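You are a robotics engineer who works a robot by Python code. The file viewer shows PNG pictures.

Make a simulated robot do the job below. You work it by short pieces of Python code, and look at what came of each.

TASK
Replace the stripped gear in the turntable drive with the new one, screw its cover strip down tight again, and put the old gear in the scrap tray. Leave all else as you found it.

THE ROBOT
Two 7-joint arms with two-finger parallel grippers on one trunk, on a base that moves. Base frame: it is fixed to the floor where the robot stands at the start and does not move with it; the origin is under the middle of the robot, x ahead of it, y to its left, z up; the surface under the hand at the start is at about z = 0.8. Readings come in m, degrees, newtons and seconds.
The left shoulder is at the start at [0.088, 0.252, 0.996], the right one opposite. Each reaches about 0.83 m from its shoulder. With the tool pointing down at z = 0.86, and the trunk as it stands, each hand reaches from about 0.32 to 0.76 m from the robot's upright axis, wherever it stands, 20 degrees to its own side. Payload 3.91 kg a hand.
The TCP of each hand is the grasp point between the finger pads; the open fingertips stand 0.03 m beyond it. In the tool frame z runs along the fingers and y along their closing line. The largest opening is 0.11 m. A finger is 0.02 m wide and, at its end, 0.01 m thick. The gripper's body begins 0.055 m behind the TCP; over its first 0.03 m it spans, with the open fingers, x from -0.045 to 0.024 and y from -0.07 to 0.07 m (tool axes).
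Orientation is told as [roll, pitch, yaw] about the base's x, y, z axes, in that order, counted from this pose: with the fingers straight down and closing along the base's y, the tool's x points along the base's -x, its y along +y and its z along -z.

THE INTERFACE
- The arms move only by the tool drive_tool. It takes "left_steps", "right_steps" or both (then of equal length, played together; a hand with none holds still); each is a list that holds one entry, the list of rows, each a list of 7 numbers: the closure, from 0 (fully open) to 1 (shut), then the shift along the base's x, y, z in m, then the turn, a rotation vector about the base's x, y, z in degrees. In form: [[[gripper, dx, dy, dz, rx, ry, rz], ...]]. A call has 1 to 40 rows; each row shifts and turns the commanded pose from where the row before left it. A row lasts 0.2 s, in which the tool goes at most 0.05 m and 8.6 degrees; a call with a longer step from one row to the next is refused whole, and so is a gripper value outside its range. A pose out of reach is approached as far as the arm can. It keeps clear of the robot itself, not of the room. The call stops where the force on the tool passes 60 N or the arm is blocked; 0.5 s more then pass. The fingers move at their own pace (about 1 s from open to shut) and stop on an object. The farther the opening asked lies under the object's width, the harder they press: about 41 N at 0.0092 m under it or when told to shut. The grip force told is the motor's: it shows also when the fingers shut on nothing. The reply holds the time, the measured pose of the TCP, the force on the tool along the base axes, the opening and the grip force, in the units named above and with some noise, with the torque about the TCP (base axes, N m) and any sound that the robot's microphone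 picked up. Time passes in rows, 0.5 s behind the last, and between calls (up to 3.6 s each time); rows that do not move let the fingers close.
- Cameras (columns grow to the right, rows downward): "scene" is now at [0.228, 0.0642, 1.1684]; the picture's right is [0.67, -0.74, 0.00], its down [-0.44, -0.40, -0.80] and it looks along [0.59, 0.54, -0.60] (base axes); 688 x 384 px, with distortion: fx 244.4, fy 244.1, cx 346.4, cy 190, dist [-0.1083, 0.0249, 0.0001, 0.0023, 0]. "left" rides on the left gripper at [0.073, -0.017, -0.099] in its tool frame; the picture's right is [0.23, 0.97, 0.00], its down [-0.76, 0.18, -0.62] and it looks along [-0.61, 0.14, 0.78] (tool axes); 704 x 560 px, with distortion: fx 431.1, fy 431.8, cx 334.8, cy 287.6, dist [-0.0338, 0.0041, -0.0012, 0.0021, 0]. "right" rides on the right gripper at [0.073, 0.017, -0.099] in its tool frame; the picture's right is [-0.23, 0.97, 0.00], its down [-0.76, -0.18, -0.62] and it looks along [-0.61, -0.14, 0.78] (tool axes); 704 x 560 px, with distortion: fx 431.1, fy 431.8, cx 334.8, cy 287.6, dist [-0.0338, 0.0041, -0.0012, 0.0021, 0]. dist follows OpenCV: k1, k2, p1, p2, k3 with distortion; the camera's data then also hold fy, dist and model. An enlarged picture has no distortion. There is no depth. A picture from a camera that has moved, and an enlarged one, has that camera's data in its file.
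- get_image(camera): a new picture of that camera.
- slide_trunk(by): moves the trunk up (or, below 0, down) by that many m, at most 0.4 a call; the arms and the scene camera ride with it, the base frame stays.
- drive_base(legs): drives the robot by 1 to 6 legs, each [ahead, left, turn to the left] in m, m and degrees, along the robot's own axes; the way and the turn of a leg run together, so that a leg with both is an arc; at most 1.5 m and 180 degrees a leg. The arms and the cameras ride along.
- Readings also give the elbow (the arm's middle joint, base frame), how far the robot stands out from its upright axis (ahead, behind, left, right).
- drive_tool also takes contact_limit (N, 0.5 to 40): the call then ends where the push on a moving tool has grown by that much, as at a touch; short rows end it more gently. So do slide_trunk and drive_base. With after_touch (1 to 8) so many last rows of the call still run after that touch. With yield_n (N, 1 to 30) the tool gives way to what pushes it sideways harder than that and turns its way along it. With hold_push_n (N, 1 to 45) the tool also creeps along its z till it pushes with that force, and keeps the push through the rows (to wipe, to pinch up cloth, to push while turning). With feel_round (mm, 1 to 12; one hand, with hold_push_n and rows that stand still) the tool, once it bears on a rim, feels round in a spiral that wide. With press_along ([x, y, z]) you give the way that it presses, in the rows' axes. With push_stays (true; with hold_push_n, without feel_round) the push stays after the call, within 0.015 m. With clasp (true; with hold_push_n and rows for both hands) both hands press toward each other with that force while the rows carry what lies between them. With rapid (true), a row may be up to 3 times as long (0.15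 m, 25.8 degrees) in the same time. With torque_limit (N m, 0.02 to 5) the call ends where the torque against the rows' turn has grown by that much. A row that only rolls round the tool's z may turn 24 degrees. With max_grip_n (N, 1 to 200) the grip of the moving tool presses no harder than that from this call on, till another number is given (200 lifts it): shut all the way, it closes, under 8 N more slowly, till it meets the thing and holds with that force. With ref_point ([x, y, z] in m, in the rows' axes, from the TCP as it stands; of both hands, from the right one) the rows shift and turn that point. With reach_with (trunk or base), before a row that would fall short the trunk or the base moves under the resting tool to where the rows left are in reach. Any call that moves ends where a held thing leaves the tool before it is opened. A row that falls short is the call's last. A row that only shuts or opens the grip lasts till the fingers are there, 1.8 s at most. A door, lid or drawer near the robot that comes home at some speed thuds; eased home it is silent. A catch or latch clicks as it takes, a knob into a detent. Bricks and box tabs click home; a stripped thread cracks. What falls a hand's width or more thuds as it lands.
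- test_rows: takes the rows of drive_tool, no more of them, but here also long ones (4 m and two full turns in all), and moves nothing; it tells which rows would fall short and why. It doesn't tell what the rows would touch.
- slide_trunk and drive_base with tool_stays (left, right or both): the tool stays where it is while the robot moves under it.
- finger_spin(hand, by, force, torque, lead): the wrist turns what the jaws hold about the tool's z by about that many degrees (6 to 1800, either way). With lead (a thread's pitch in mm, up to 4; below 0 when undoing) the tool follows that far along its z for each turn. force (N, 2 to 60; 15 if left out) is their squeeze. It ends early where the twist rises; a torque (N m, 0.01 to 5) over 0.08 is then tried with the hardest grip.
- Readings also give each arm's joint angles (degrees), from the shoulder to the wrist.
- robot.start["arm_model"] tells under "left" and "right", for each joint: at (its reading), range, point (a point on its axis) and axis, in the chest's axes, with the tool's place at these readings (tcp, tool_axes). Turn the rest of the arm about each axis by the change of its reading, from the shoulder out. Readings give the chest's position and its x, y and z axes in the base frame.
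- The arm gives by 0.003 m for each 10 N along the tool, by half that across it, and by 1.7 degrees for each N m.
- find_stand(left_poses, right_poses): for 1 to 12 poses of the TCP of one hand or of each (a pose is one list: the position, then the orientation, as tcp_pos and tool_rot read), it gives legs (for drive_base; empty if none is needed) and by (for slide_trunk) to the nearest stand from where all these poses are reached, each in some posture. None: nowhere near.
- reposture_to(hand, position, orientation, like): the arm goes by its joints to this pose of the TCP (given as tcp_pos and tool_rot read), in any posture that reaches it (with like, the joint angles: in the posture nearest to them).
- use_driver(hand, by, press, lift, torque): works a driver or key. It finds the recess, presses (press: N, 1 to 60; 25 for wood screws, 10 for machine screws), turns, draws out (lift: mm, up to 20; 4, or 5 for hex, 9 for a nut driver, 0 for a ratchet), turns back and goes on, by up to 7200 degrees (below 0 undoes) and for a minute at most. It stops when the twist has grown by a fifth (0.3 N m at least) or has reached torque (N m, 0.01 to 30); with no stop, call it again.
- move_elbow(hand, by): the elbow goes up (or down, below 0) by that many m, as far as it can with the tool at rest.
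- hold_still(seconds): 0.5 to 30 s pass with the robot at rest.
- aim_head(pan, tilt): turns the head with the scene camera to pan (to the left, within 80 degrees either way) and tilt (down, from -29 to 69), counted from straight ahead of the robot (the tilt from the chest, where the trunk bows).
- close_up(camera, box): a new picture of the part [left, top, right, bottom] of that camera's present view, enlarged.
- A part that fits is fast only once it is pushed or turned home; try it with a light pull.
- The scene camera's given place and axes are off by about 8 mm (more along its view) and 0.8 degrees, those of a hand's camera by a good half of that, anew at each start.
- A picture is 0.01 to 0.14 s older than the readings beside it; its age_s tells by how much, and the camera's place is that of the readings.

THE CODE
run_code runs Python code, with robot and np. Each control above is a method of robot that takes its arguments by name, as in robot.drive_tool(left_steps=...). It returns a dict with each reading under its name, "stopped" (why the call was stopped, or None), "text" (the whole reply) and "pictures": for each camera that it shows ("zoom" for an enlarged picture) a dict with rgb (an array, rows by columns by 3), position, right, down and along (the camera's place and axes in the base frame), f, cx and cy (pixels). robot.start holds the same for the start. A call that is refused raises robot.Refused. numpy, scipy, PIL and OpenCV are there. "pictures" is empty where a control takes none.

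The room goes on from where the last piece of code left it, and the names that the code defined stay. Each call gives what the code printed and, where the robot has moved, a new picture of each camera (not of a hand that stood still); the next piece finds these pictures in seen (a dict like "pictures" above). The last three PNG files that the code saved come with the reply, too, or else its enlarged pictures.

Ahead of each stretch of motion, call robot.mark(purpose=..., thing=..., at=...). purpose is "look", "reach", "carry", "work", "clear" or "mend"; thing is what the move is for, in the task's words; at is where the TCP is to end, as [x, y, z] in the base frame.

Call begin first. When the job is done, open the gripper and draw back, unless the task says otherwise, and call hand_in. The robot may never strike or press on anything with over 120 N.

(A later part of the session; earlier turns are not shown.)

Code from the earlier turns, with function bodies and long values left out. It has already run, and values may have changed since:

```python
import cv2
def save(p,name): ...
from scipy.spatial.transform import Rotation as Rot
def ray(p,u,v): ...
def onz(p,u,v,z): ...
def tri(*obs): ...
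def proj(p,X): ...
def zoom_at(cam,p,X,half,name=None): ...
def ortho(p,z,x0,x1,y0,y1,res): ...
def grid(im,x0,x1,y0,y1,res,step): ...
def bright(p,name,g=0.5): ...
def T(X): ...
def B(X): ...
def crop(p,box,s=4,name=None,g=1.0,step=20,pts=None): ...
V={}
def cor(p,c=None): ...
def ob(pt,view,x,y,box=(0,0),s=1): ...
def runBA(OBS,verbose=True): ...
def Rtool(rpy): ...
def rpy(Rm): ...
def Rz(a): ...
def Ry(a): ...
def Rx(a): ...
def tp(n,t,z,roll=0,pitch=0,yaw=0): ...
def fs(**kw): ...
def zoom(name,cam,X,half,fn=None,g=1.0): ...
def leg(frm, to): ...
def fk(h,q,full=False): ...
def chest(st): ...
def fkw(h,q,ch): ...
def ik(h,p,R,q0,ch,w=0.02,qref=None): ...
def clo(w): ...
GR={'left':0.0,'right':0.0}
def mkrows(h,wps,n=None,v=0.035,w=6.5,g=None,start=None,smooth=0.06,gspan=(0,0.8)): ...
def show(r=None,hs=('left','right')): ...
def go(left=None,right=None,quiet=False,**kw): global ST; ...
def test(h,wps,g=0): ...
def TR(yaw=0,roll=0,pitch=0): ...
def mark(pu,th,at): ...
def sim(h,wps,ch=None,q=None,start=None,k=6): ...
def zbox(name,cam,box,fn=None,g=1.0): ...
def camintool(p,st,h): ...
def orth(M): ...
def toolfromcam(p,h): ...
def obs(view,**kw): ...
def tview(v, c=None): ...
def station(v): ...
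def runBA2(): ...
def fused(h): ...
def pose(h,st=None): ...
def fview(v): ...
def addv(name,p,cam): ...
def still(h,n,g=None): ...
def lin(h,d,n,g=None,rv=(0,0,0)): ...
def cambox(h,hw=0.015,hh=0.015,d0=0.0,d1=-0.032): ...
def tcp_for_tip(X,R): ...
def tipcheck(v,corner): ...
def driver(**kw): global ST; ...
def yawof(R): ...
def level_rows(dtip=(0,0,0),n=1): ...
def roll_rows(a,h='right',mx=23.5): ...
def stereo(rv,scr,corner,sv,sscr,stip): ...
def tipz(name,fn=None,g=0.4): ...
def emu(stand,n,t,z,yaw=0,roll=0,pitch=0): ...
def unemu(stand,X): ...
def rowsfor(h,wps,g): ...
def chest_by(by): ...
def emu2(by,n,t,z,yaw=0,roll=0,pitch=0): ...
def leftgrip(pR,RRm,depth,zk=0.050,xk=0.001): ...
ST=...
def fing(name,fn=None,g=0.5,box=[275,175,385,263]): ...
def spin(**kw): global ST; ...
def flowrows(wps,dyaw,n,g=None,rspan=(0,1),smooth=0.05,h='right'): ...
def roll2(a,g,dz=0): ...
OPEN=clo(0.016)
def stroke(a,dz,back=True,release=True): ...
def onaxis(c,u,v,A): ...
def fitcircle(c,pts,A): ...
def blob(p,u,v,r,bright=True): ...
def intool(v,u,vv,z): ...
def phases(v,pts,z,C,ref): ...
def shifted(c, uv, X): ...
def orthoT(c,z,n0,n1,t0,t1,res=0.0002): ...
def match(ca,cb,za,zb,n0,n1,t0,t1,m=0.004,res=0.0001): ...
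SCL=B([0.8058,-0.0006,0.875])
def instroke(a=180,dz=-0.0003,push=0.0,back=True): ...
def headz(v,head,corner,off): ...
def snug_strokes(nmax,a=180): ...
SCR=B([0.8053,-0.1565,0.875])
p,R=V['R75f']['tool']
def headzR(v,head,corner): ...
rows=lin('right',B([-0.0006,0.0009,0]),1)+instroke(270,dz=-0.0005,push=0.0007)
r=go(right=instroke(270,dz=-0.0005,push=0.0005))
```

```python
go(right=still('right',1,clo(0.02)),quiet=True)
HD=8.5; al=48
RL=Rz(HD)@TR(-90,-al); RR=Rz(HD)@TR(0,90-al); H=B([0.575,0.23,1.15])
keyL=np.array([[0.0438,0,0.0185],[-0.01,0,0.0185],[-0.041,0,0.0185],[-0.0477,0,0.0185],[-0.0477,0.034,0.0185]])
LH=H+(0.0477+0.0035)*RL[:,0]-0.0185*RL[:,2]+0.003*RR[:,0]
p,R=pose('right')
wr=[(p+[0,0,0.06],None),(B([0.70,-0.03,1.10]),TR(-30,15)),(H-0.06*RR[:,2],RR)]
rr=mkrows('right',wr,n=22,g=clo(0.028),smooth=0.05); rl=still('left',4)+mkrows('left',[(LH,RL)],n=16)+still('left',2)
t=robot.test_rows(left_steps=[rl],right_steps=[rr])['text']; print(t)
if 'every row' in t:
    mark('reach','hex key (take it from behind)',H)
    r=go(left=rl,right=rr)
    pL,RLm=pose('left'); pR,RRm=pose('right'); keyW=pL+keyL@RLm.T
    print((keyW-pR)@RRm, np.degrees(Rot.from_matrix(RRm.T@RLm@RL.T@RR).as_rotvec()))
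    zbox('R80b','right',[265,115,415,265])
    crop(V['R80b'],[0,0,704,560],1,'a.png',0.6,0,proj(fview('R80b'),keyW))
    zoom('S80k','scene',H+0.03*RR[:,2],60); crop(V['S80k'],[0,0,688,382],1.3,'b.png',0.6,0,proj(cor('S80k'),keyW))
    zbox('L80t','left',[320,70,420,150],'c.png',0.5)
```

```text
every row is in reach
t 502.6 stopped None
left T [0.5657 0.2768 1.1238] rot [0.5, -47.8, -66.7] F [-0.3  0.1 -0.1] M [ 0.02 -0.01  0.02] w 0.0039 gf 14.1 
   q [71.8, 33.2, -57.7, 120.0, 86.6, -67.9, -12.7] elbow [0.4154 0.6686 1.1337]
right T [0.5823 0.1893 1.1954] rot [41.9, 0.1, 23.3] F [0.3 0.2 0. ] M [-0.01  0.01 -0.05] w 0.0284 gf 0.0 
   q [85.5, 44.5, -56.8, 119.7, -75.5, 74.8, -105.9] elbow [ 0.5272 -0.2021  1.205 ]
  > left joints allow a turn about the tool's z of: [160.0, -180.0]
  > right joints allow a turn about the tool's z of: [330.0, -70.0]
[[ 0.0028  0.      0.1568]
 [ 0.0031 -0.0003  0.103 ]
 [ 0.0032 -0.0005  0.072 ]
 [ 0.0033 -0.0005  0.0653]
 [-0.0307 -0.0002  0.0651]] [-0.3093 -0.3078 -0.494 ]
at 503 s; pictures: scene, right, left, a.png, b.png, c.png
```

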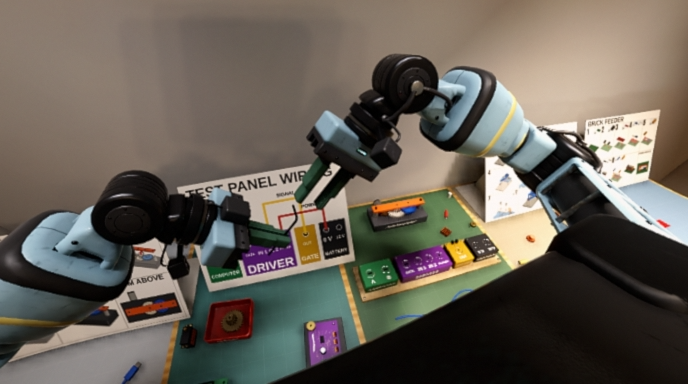

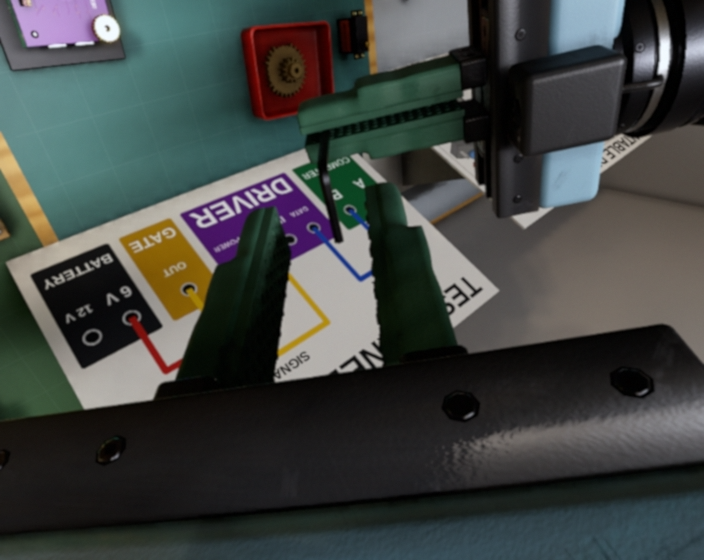

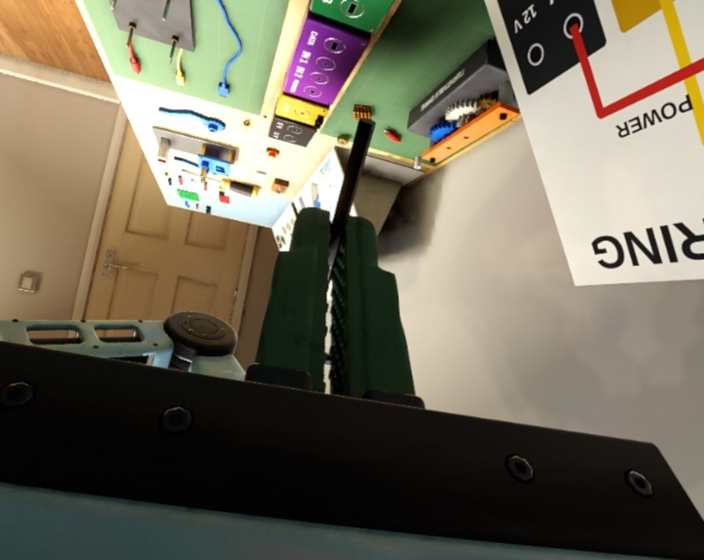

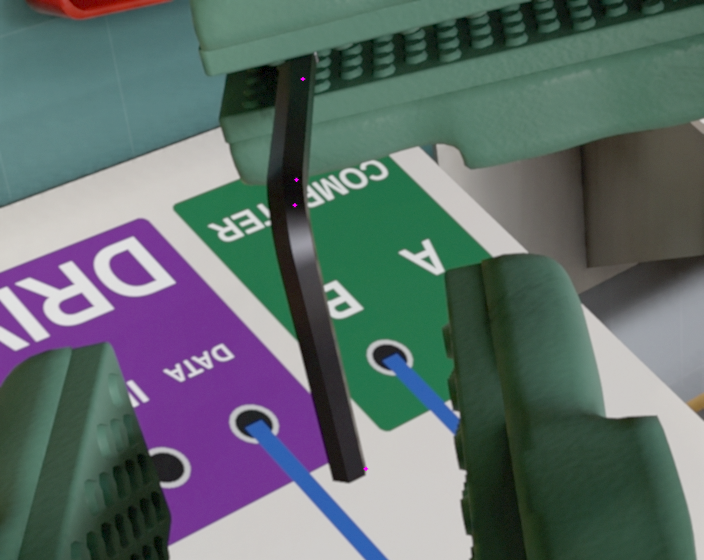

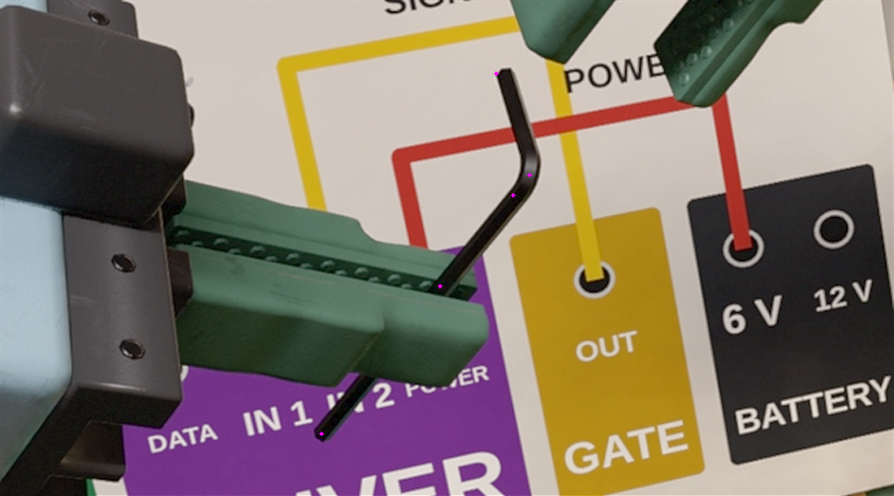

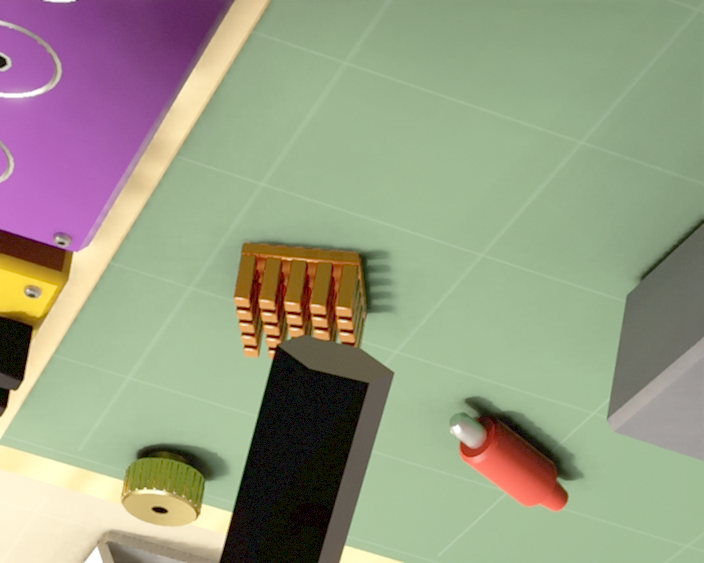

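```python
pg=pR+RRm@[0,-0.0012,0.0612]; Rg=RRm@Rot.from_rotvec(np.radians([-0.3,-0.3,1.5])).as_matrix()
go(right=mkrows('right',[(pg,Rg)],v=0.018,g=clo(0.016)),quiet=True)
zbox('R81b','right',[240,110,460,400],'a.png',0.6)
pR,RRm=pose('right'); print((keyW-pR)@RRm)
go(right=still('right',3,1.0),max_grip_n=200); show(hs=['left'])
zoom('S82k','scene',H+0.03*RR[:,2],60,'b.png',0.6)
zbox('L82t','left',[320,70,420,150],'c.png',0.5)
```

```text
[[ 0.0042  0.0004  0.0942]
 [ 0.0041  0.0002  0.0404]
 [ 0.004   0.0002  0.0094]
 [ 0.004   0.0002  0.0027]
 [-0.03    0.0012  0.0028]]
t 505.1 stopped None
right T [0.5768 0.2305 1.1488] rot [42.0, 0.8, 22.0] F [1.1 0.4 0.6] M [0.01 0.01 0.01] w 0.0037 gf 41.2 
   q [83.0, 39.9, -62.9, 120.3, -84.2, 69.1, -101.7] elbow [ 0.5403 -0.1798  1.1873]
  > left_mean force: [-0.04, 0.13, -0.03]
  > right_mean force: [-0.24, 0.11, -0.14]
  > right joints allow a turn about the tool's z of: [270.0, -70.0]
t 505.1 stopped None
left T [0.5657 0.2769 1.1238] rot [0.4, -47.7, -66.7] F [-0.6 -0.2  0.6] M [0.02 0.   0.01] w 0.0039 gf 14.4 
   q [72.0, 33.2, -57.6, 120.1, 86.6, -68.0, -12.4] elbow [0.4155 0.6695 1.1261]
  > left_mean force: [-0.04, 0.13, -0.03]
  > right_mean force: [-0.24, 0.11, -0.14]
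  > right joints allow a turn about the tool's z of: [270.0, -70.0]
at 505 s; pictures: scene, right, a.png, b.png, c.png
```

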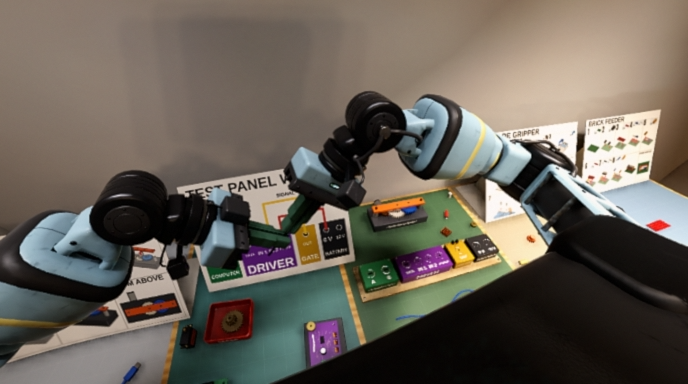

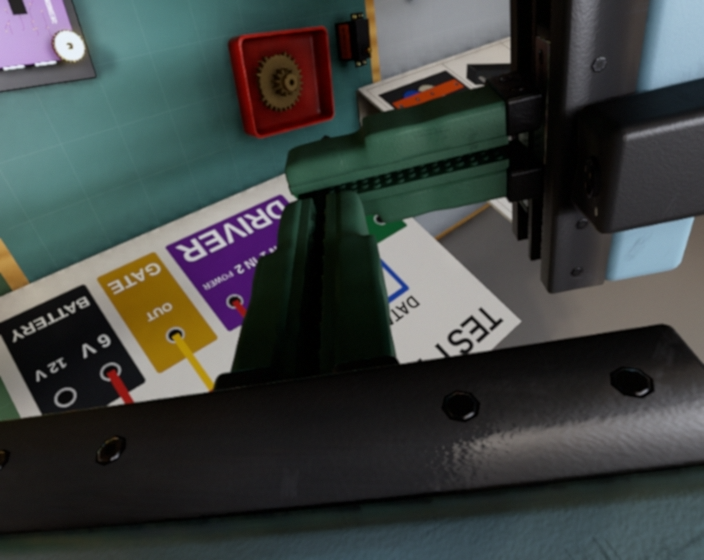

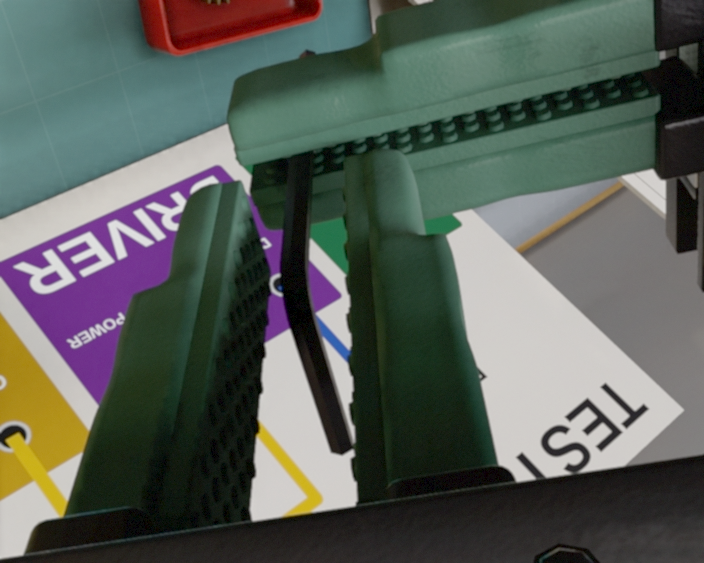

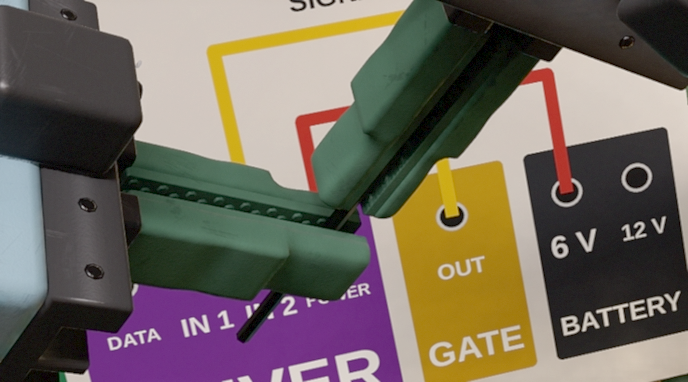

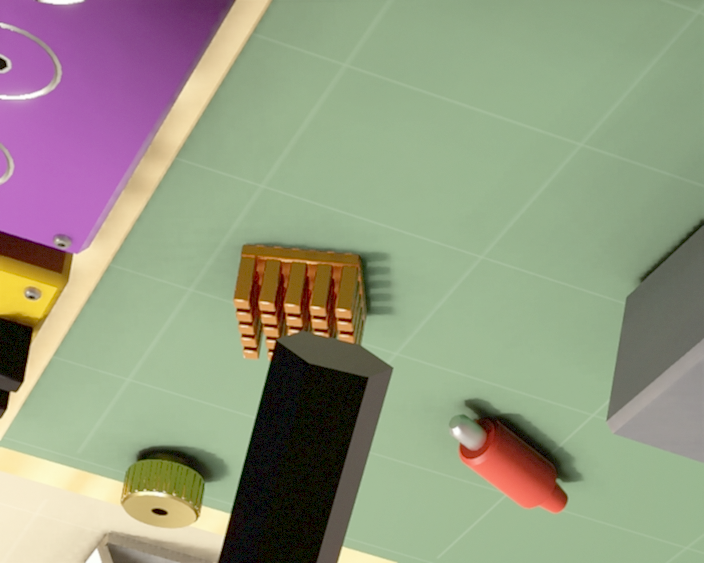

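```python
pR,RRm=pose('right'); pL,RLm=pose('left')
X,e=tri((fview('L82t'),334,355),(cor('S82k'),241,340)); print((X-pR)@RRm,e)
TIP=np.array([0.004,0.0001,0.0945])
Rk=TR(-115); SCR=B([0.8054,-0.1563,0.875])
wr=[(B([0.62,0.13,1.15]),TR(-15,28)),(tcp_for_tip(SCR+[0,0,0.075],Rk),Rk),(tcp_for_tip(SCR+[0,0,0.012],Rk),Rk)]
wl=[(pL-0.06*RLm[:,2],None)]
rl=still('left',2,clo(0.022))+mkrows('left',wl,n=5,g=clo(0.022))+still('left',23,clo(0.022))
rr=still('right',5)+mkrows('right',wr,n=25,smooth=0.04)
t=robot.test_rows(left_steps=[rl],right_steps=[rr])['text']; print(t)
if 'every row' in t:
    mark('carry','hex key to the right screw of the cover strip',wr[-1][0])
    r=go(left=rl,right=rr)
    def tipz(name,fn=None,g=0.4): return zbox(name,'right',[298,112,358,160],fn,g)
    if not r['stopped']:
        tipz('R83t','a.png')
        zoom('S83t','scene',SCR+[0,0,0.005],20,'b.png',0.5)
```

```text
[0.0047 0.0001 0.0949] [0.0006, 0.0006]
every row is in reach
t 511.7 stopped None
left T [0.5573 0.3208 1.1662] rot [0.1, -48.2, -66.6] F [ 0.4  0.6 -0.3] M [-0.04 -0.02 -0.01] w 0.0216 gf 0.1 
   q [74.1, 39.4, -51.5, 122.1, 95.7, -71.4, -14.6] elbow [0.395  0.6964 1.1497]
right T [ 0.8043 -0.1618  0.9813] rot [0.1, -0.1, -100.0] F [-0.2  0.1  0.2] M [ 0.02 -0.01 -0.01] w 0.0037 gf 40.9 
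   q [83.1, 51.4, -75.1, 63.7, -100.1, 87.1, -45.4] elbow [ 0.5037 -0.2365  1.1921]
  > left joints allow a turn about the tool's z of: [150.0, -190.0]
  > right joints allow a turn about the tool's z of: [220.0, -120.0]
at 512 s; pictures: scene, right, left, a.png, b.png
```

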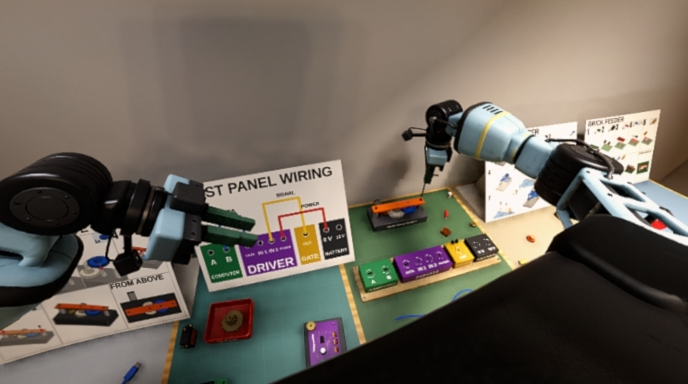

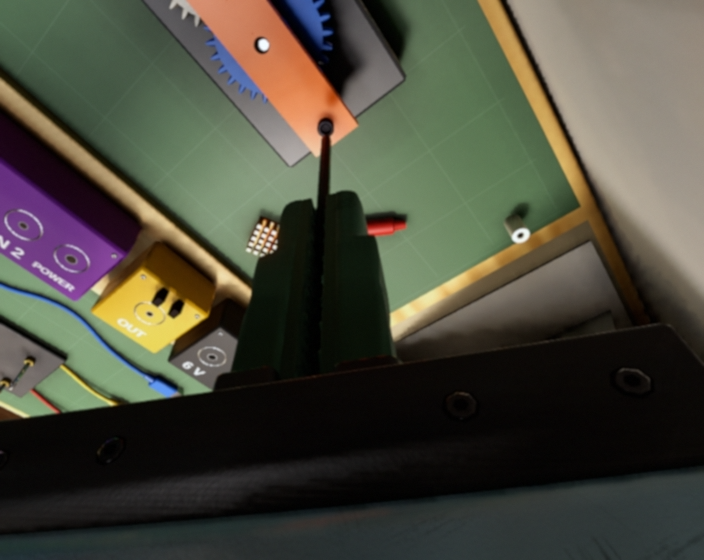

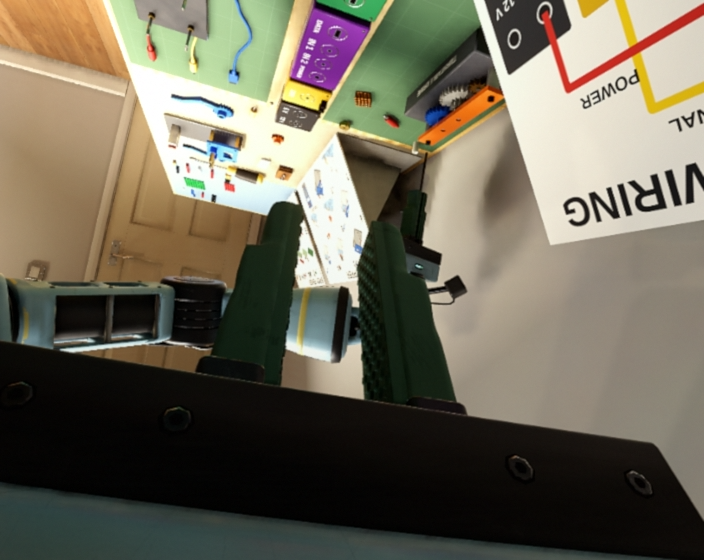

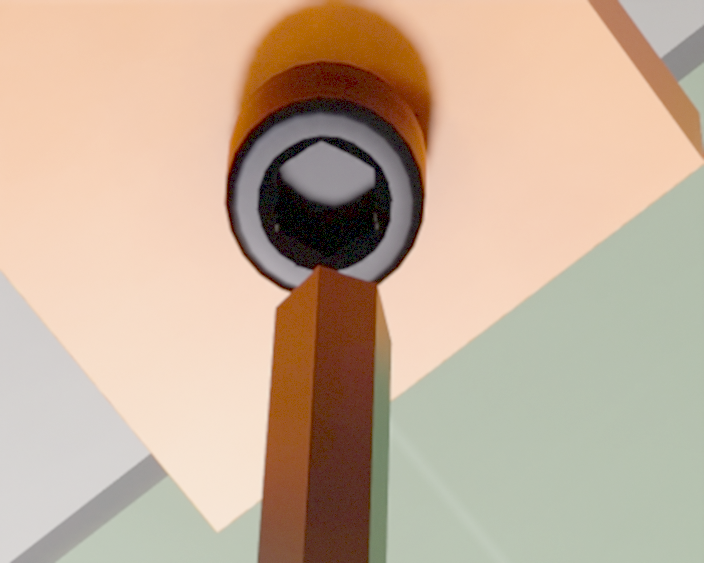

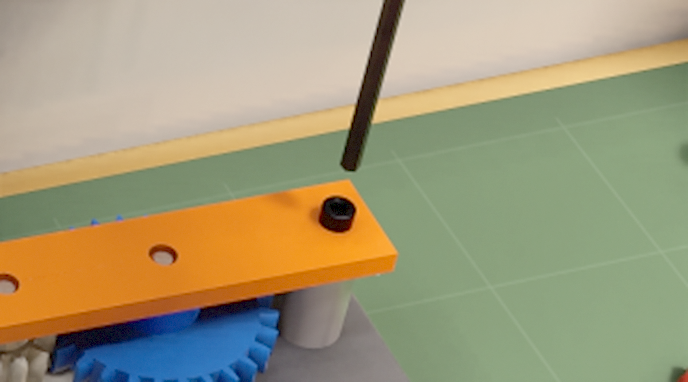

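```python
TIP[2]=0.0947
d=stereo('R83t',(325,201),(319,265),'S83t',(339,209),(350,165))
TIP=tipcheck('R83t',(319,265))
def hexphase(v,pts,z):
    X=np.array([T(onz(fview(v),*uv,z))[:2] for uv in pts]); e=np.diff(X,axis=0); a=np.degrees(np.arctan2(e[:,1],e[:,0]))
    return np.degrees(np.angle(np.mean(np.exp(6j*np.radians(a)))))/6,a%60
a=hexphase('R83t',[(278,168),(321,140),(375,170)],0.872); b=hexphase('R83t',[(277,307),(319,265),(377,284),(392,340)],0.887); print(a,b)
dy=(a[0]-b[0]+30)%60-30; print(dy)
p,R=pose('right'); KEYPH=(b[0]-yawof(R))%60; print(KEYPH)
go(right=lin('right',[d[0],d[1],d[2]+0.002],4,rv=(0,0,dy)),ref_point=[float(x) for x in R@TIP])
tipz('R84t','a.png'); zoom('S84t','scene',SCR+[0,0,0.005],20,'b.png',0.5); zoom('L84t','left',SCR+[0,0,0.005],25,'c.png',0.6)
```

```text
tip in tool [ 0.0043 -0.      0.0947] screw [ 0.8059 -0.1561  0.8741] [0.0006, 0.0006] [0.0006, 0.0006] diff [ -0.5692   0.163  -14.0209] cam only [ -0.5547   0.1888 -14.0209]
(np.float64(-6.185013926041081), array([54.4945, 53.1355])) (np.float64(5.685349823194568), array([6.6636, 3.7884, 6.5947]))
-11.87036374923565
0.607975046296076
t 512.9 stopped None
right T [ 0.802  -0.1614  0.9689] rot [0.1, -0.3, -112.2] F [ 0.3 -0.8  0.1] M [ 0.01 -0.    0.  ] w 0.0037 gf 40.8 
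   q [81.6, 51.2, -74.8, 63.6, -100.6, 85.9, -33.2] elbow [ 0.505  -0.2322  1.1873]
  > right joints allow a turn about the tool's z of: [200.0, -140.0]
at 513 s; pictures: scene, right, a.png, b.png, c.png
```

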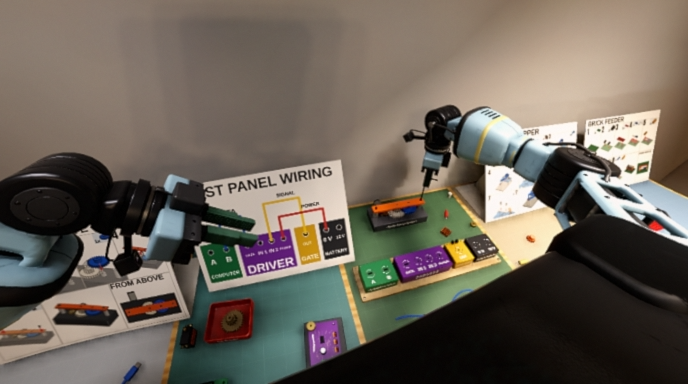

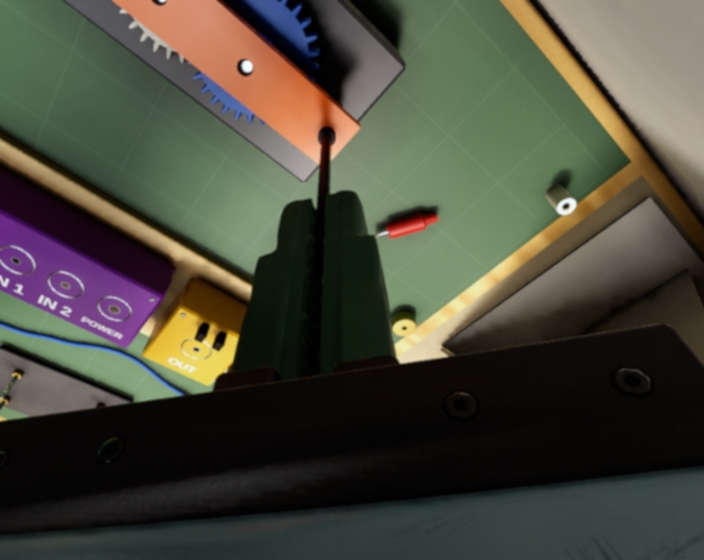

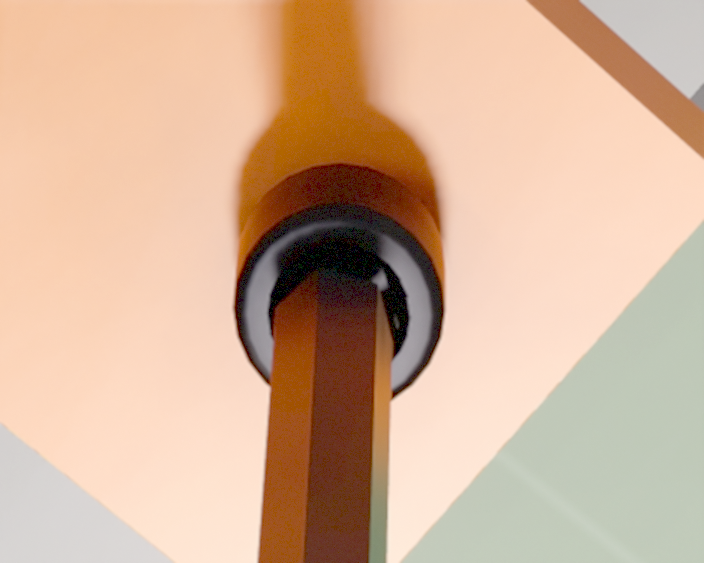

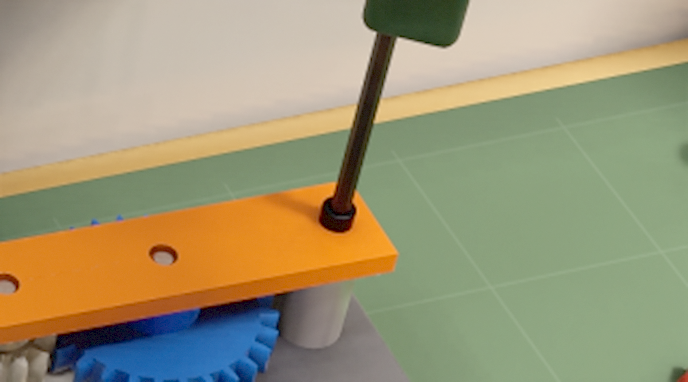

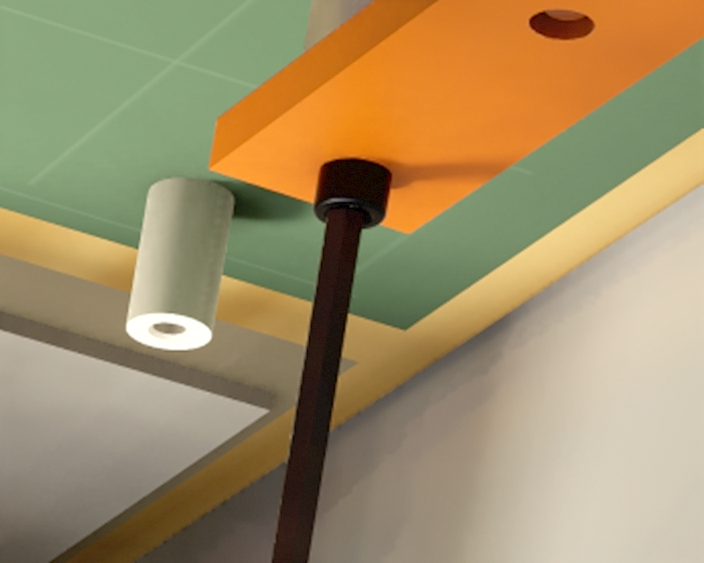

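```python
p,R=V['R84t']['tool']; tw=p+R@TIP; d=onz(fview('R84t'),340,308,tw[2]-0.001)-tw; d[2]=0; print(T(d)*1000,T(p))
mark('work','right screw of the cover strip (tighten)',p-[0,0,0.004])
go(right=lin('right',d,1),quiet=True)
r=go(right=still('right',3),hold_push_n=8,feel_round=1.5)
print(T(pose('right')[0]))
tipz('R85t','a.png'); zoom('L85t','left',SCR+[0,0,0.005],25,'c.png',0.6)
```

```text
[ 0.3235 -0.0544  0.    ] [ 0.802  -0.1604  0.9694]
t 530.2 stopped None
right T [ 0.8031 -0.1608  0.966 ] rot [0.3, 0.6, -112.0] F [1.9 0.1 9.6] M [ 0.04 -0.17 -0.03] w 0.0032 gf 40.8 
   q [80.4, 51.5, -73.7, 64.0, -101.1, 85.1, -33.3] elbow [ 0.5008 -0.2363  1.1836]
  > left_mean force: [-0.03, -0.01, 0.02]
  > right_mean force: [-0.42, -0.27, 7.76]
  > right joints allow a turn about the tool's z of: [210.0, -140.0]
  > the right tool went since the first touch: [-0.0006, -0.0005, -0.0002]
[ 0.802  -0.1603  0.9657]
at 530 s; pictures: scene, right, a.png, c.png
```

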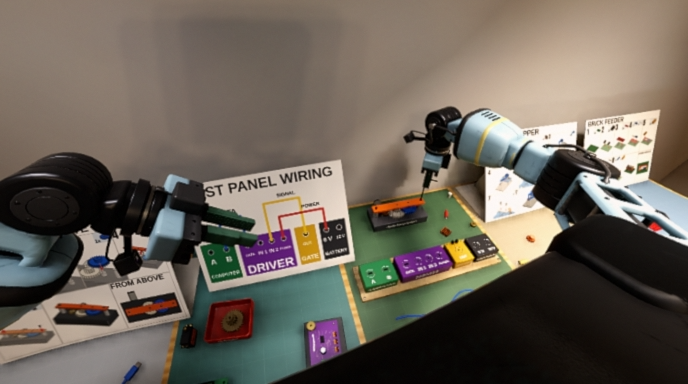

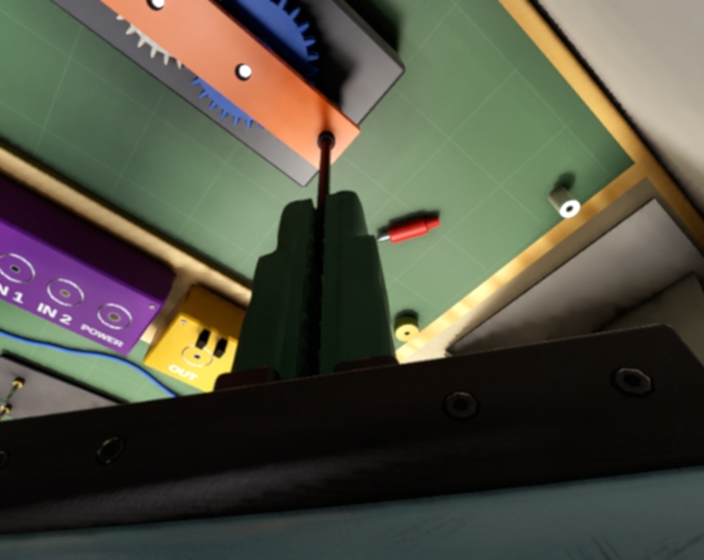

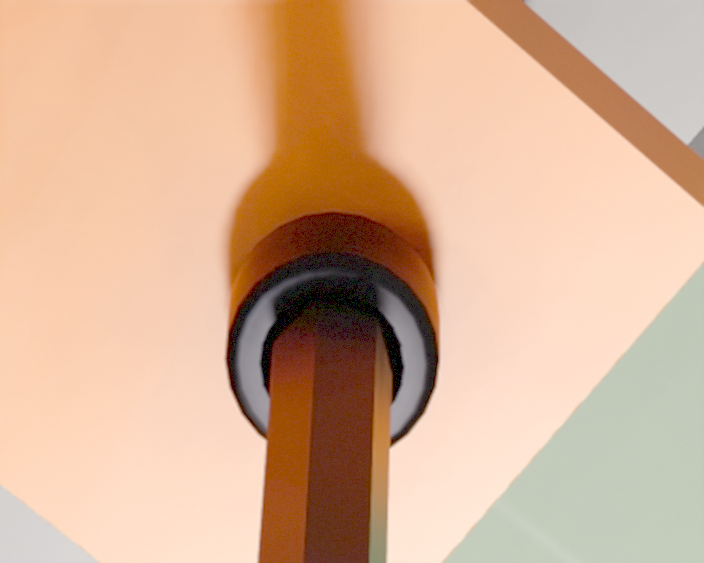

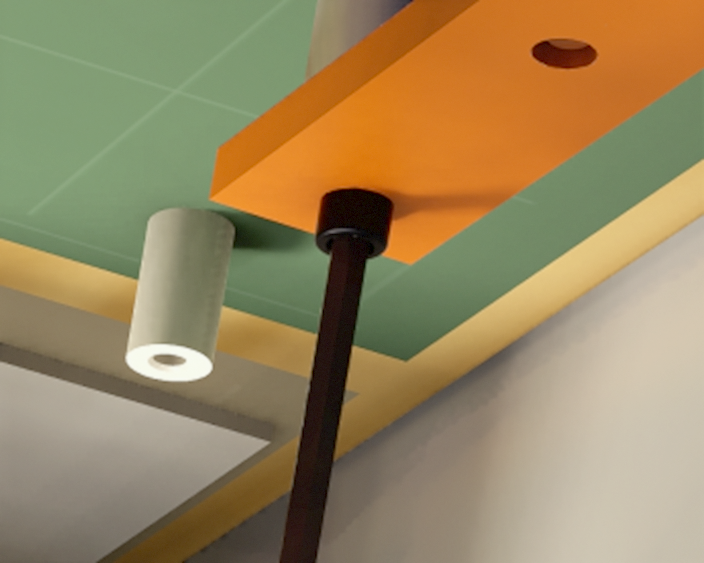

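```python
def turnkey(a,n,lim):
    p,R=pose('right'); y0=yawof(R)
    r=go(right=lin('right',[0,0,0],n,rv=(0,0,-a))+still('right',2),ref_point=[float(x) for x in R@TIP],torque_limit=lim,quiet=True)
    p,R=pose('right'); print('turned',round((yawof(R)-y0+180)%360-180,1),'yaw',round(yawof(R),1),'M',r['right_moment'],'F',r['right_contact_force'],'w',r['right_grip_width'],'z',round(p[2],4),r['stopped'],[l for l in r['text'].split('\n') if 'sound' in l or 'heard' in l])
    return r
r=turnkey(20,5,0.45)
tipz('R86t','a.png')
```

```text
turned -19.6 yaw -146.6 M [0.01, -0.05, 0.26] F [3.4, -0.1, 8.3] w 0.0036 z 0.9651 None []
at 533 s; pictures: scene, right, a.png
```

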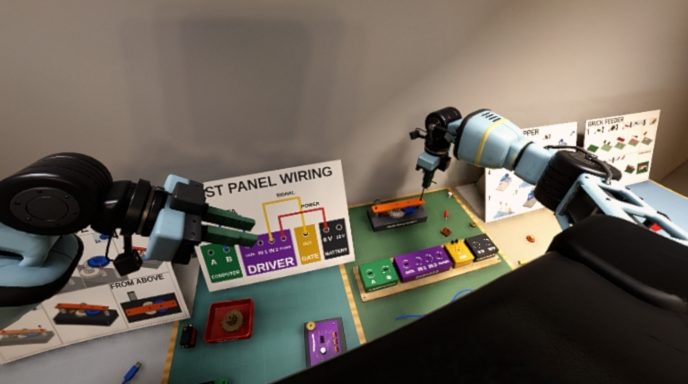

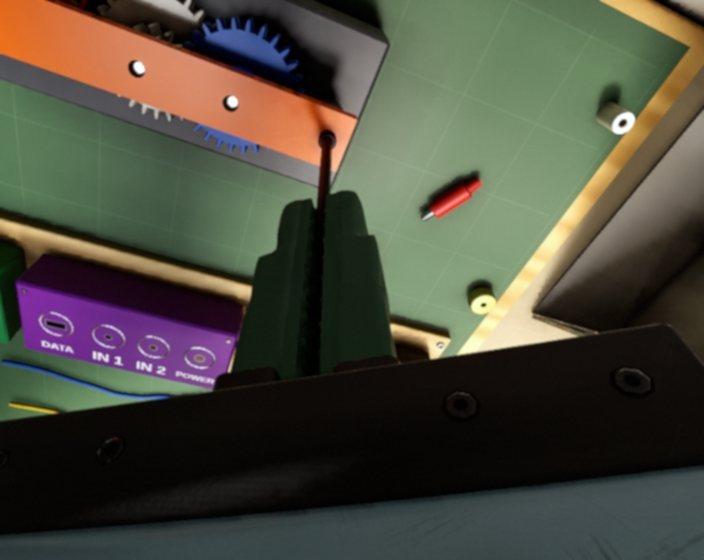

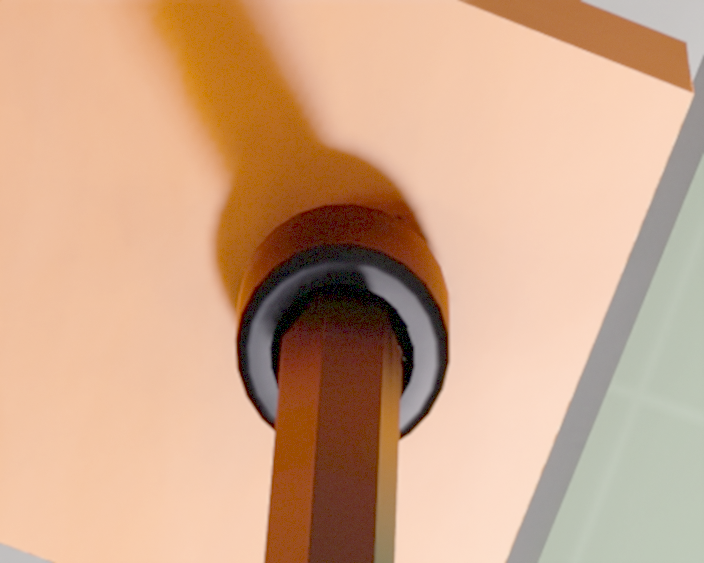

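```python
r=turnkey(12,4,0.4)
tipz('R87t','a.png')
```

```text
turned -12.0 yaw -158.6 M [0.06, 0.08, 0.34] F [2.6, -1.6, 9.0] w 0.0036 z 0.9658 None []
at 534 s; pictures: scene, right, a.png
```

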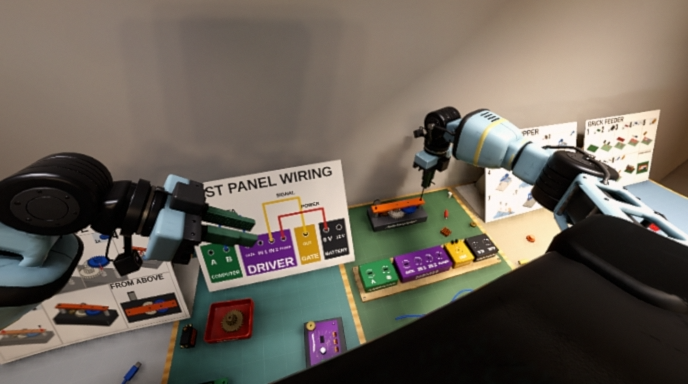

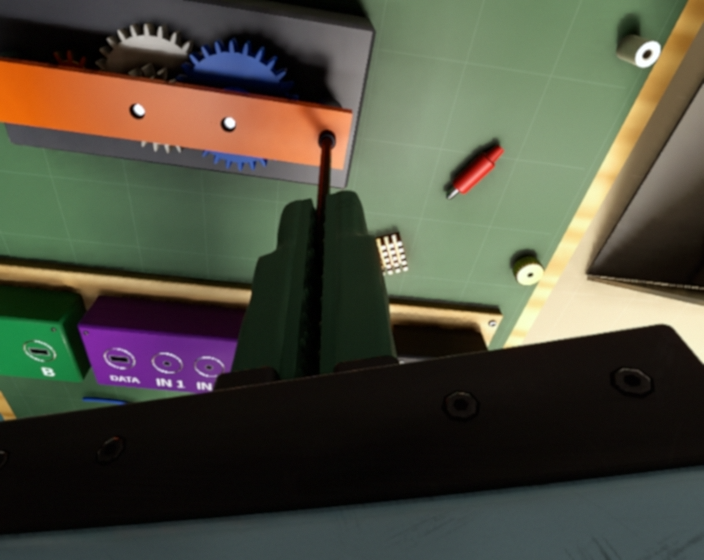

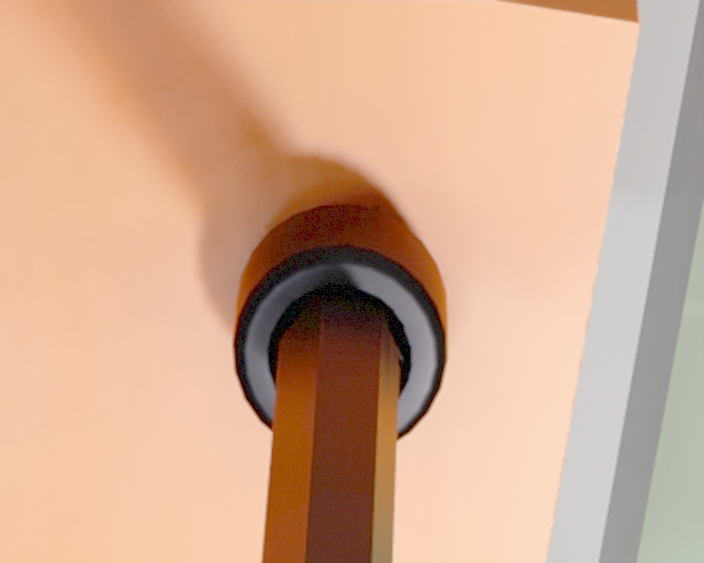

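```python
def dark(v,box,name,mx=45,s=4):
    im=np.asarray(V[v]['rgb']).astype(np.float32).mean(2); im=cv2.GaussianBlur(im,(0,0),1.5)
    im=np.clip(im/mx,0,1)**0.6*255
    crop({'rgb':np.dstack([im]*3)},box,s,name,1,20)
dark('R74f',[240,260,400,410],'a.png',14,5); dark('R18t',[185,105,405,325],'b.png',25,3.5)
print(hexphase('R13u',[(316,243),(362,211),(430,240)],0.872))
```

```text
(np.float64(-2.2945592237101904), array([56.5617, 58.8492]))
at 534 s; pictures: a.png, b.png
```

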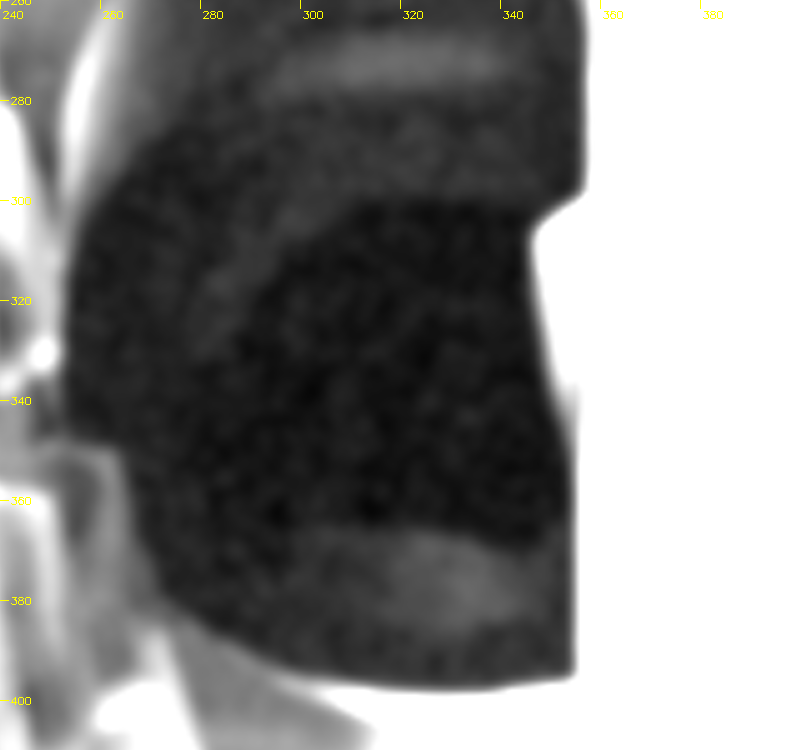

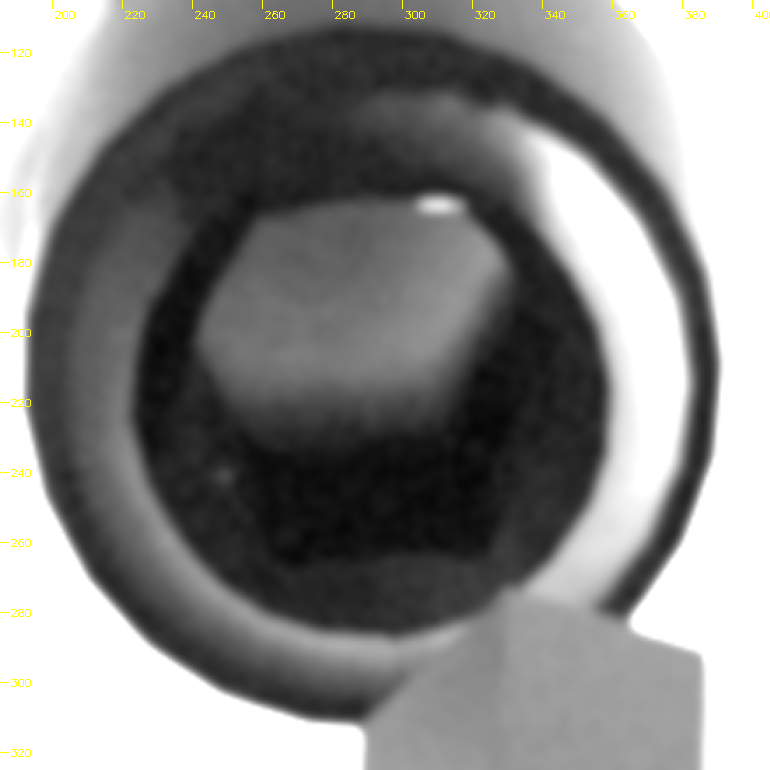

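```python
r=turnkey(15,4,0.25)
tipz('R88t','a.png')
if not r['stopped'] and 0.36<r['right_moment'][2]<0.55 and r['right_grip_width']<0.0045:
    r=turnkey(14,4,0.25)
    tipz('R89t','b.png')
print(r['text'][-500:])
```

```text
turned -14.8 yaw -173.4 M [0.07, 0.13, 0.41] F [2.8, 0.5, 7.4] w 0.0035 z 0.9657 None []
turned -13.8 yaw 172.8 M [0.23, 0.06, 0.53] F [1.9, -0.3, 8.0] w 0.0038 z 0.9648 None []
dth: 0.0038
right_finger_force: 41.2
right_joint angles: [78.7, 51.0, -70.4, 64.3, -102.7, 86.7, 27.1]
right_elbow: [0.5457, -0.0966, 1.1776]
right joints allow a turn about the tool's z of: [140.0, -200.0]
trunk travel left (down, up): [-0.504, 0.01]
robot x, y, heading: [0.1363, 0.2606, 23.5]
stands out: [0.631, 0.28, 0.523, 0.564]
chest position: [0.1294, 0.2593, 1.2546]
chest axes: [[0.9044, 0.3924, -0.1674], [-0.3981, 0.9173, -0.0003], [0.1534, 0.0669, 0.9859]]
head pan, tilt: [-22.1, 42.1]
at 538 s; pictures: scene, right, a.png, b.png
```

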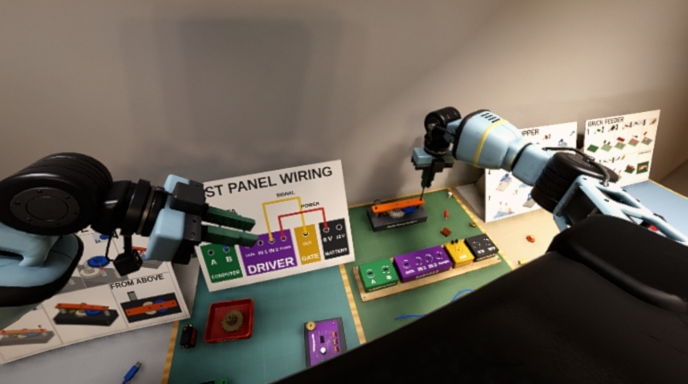

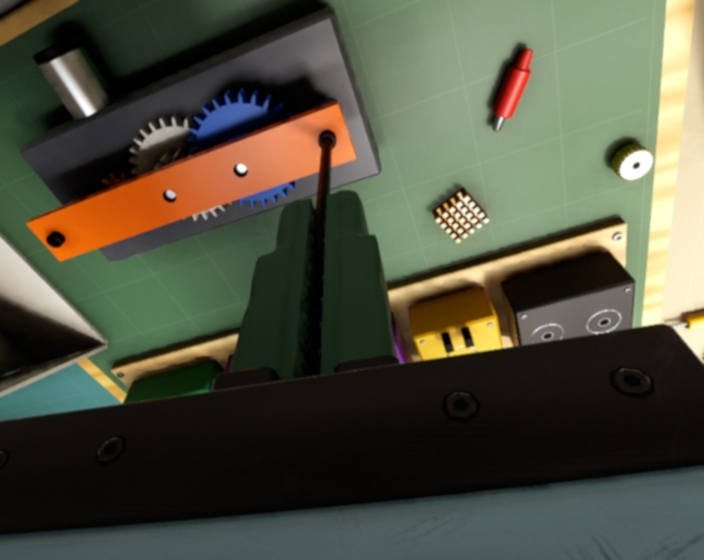

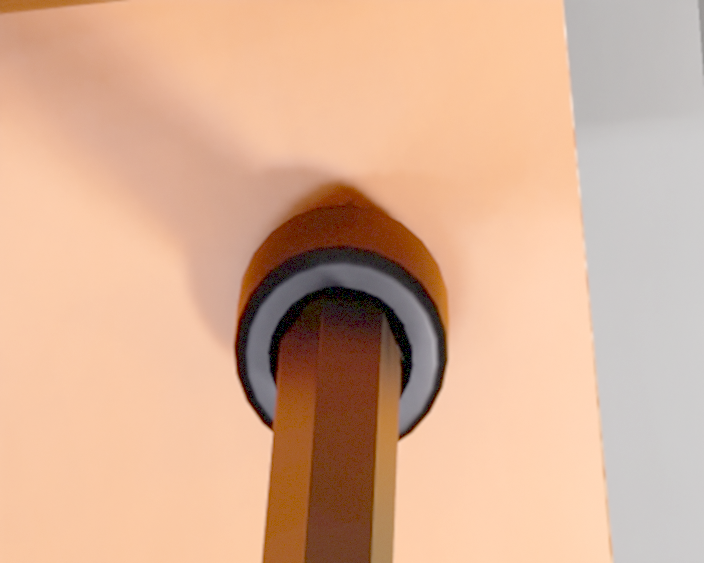

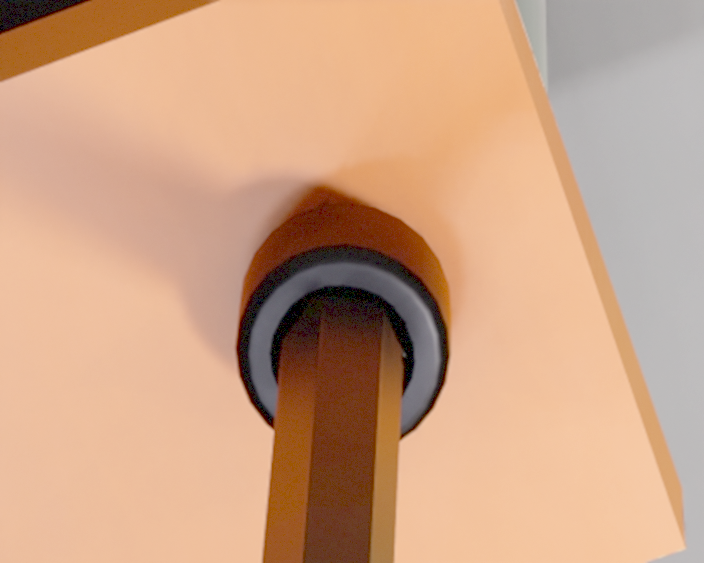

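```python
print(T(SCR),T(SCL),TIP,GR)
print(ST['text'])
```

```text
[ 0.8054 -0.1563  0.875 ] [ 0.8058 -0.0006  0.875 ] [ 0.0043 -0.      0.0947] {'left': 0.8, 'right': 1.0}
clock: 537.6
left_tcp_pos: [0.4546, 0.4548, 1.1659]
left_tool_rot: [0.2, -48.2, -66.7]
left_contact_force: [0.5, 0.3, 0.5]
left_mean force: [-0.17, 0.07, -0.04]
left_moment: [-0.03, 0.01, -0.01]
left_grip_width: 0.0216
left_finger_force: 0.1
left_joint angles: [74.1, 39.4, -51.5, 122.0, 95.7, -71.4, -14.6]
left_elbow: [0.2028, 0.7776, 1.1493]
right_tcp_pos: [0.8142, 0.0558, 0.9643]
right_tool_rot: [-0.5, 0.2, -172.3]
right_contact_force: [1.9, -0.3, 8.0]
right_mean force: [2.72, -0.4, 9.14]
right_moment: [0.23, 0.06, 0.53]
right_grip_width: 0.0038
right_finger_force: 41.2
right_joint angles: [78.7, 51.0, -70.4, 64.3, -102.7, 86.7, 27.1]
right_elbow: [0.5457, -0.0966, 1.1776]
right joints allow a turn about the tool's z of: [140.0, -200.0]
trunk travel left (down, up): [-0.504, 0.01]
robot x, y, heading: [0.1363, 0.2606, 23.5]
stands out: [0.631, 0.28, 0.523, 0.564]
chest position: [0.1294, 0.2593, 1.2546]
chest axes: [[0.9044, 0.3924, -0.1674], [-0.3981, 0.9173, -0.0003], [0.1534, 0.0669, 0.9859]]
head pan, tilt: [-22.1, 42.1]
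at 538 s; pictures: none, as the robot has not moved
```

```python
p,R=pose('right'); print(T(p),yawof(R))
RLs=TR(-197); pL=tcp_for_tip(SCL+[0,0,0.012],RLs)
test('right',[(p+[0,0,0.03],None),(pL,RLs),(pL-[0,0,0.016],TR(-255))],g=1)
mark('clear','right screw of the cover strip',p+[0,0,0.02])
r=go(right=lin('right',[0,0,0],2,rv=(0,0,5))+lin('right',[0,0,0.003],1)+still('right',2),ref_point=[float(x) for x in R@TIP])
```

```text
[ 0.8004 -0.1569  0.9648] 172.78042827223115
right every row is in reach
t 538.7 stopped None
right T [ 0.8005 -0.157   0.9643] rot [-0.2, 0.3, -167.9] F [ 1.7 -0.5  2.1] M [-0.   -0.09  0.12] w 0.0036 gf 42.0 
   q [78.8, 51.3, -70.7, 64.9, -102.8, 86.6, 23.1] elbow [ 0.5047 -0.2352  1.1795]
  > left_mean force: [-0.07, 0.03, -0.21]
  > right_mean force: [2.27, 0.94, 2.58]
  > right joints allow a turn about the tool's z of: [150.0, -190.0]
at 539 s; pictures: scene, right
```

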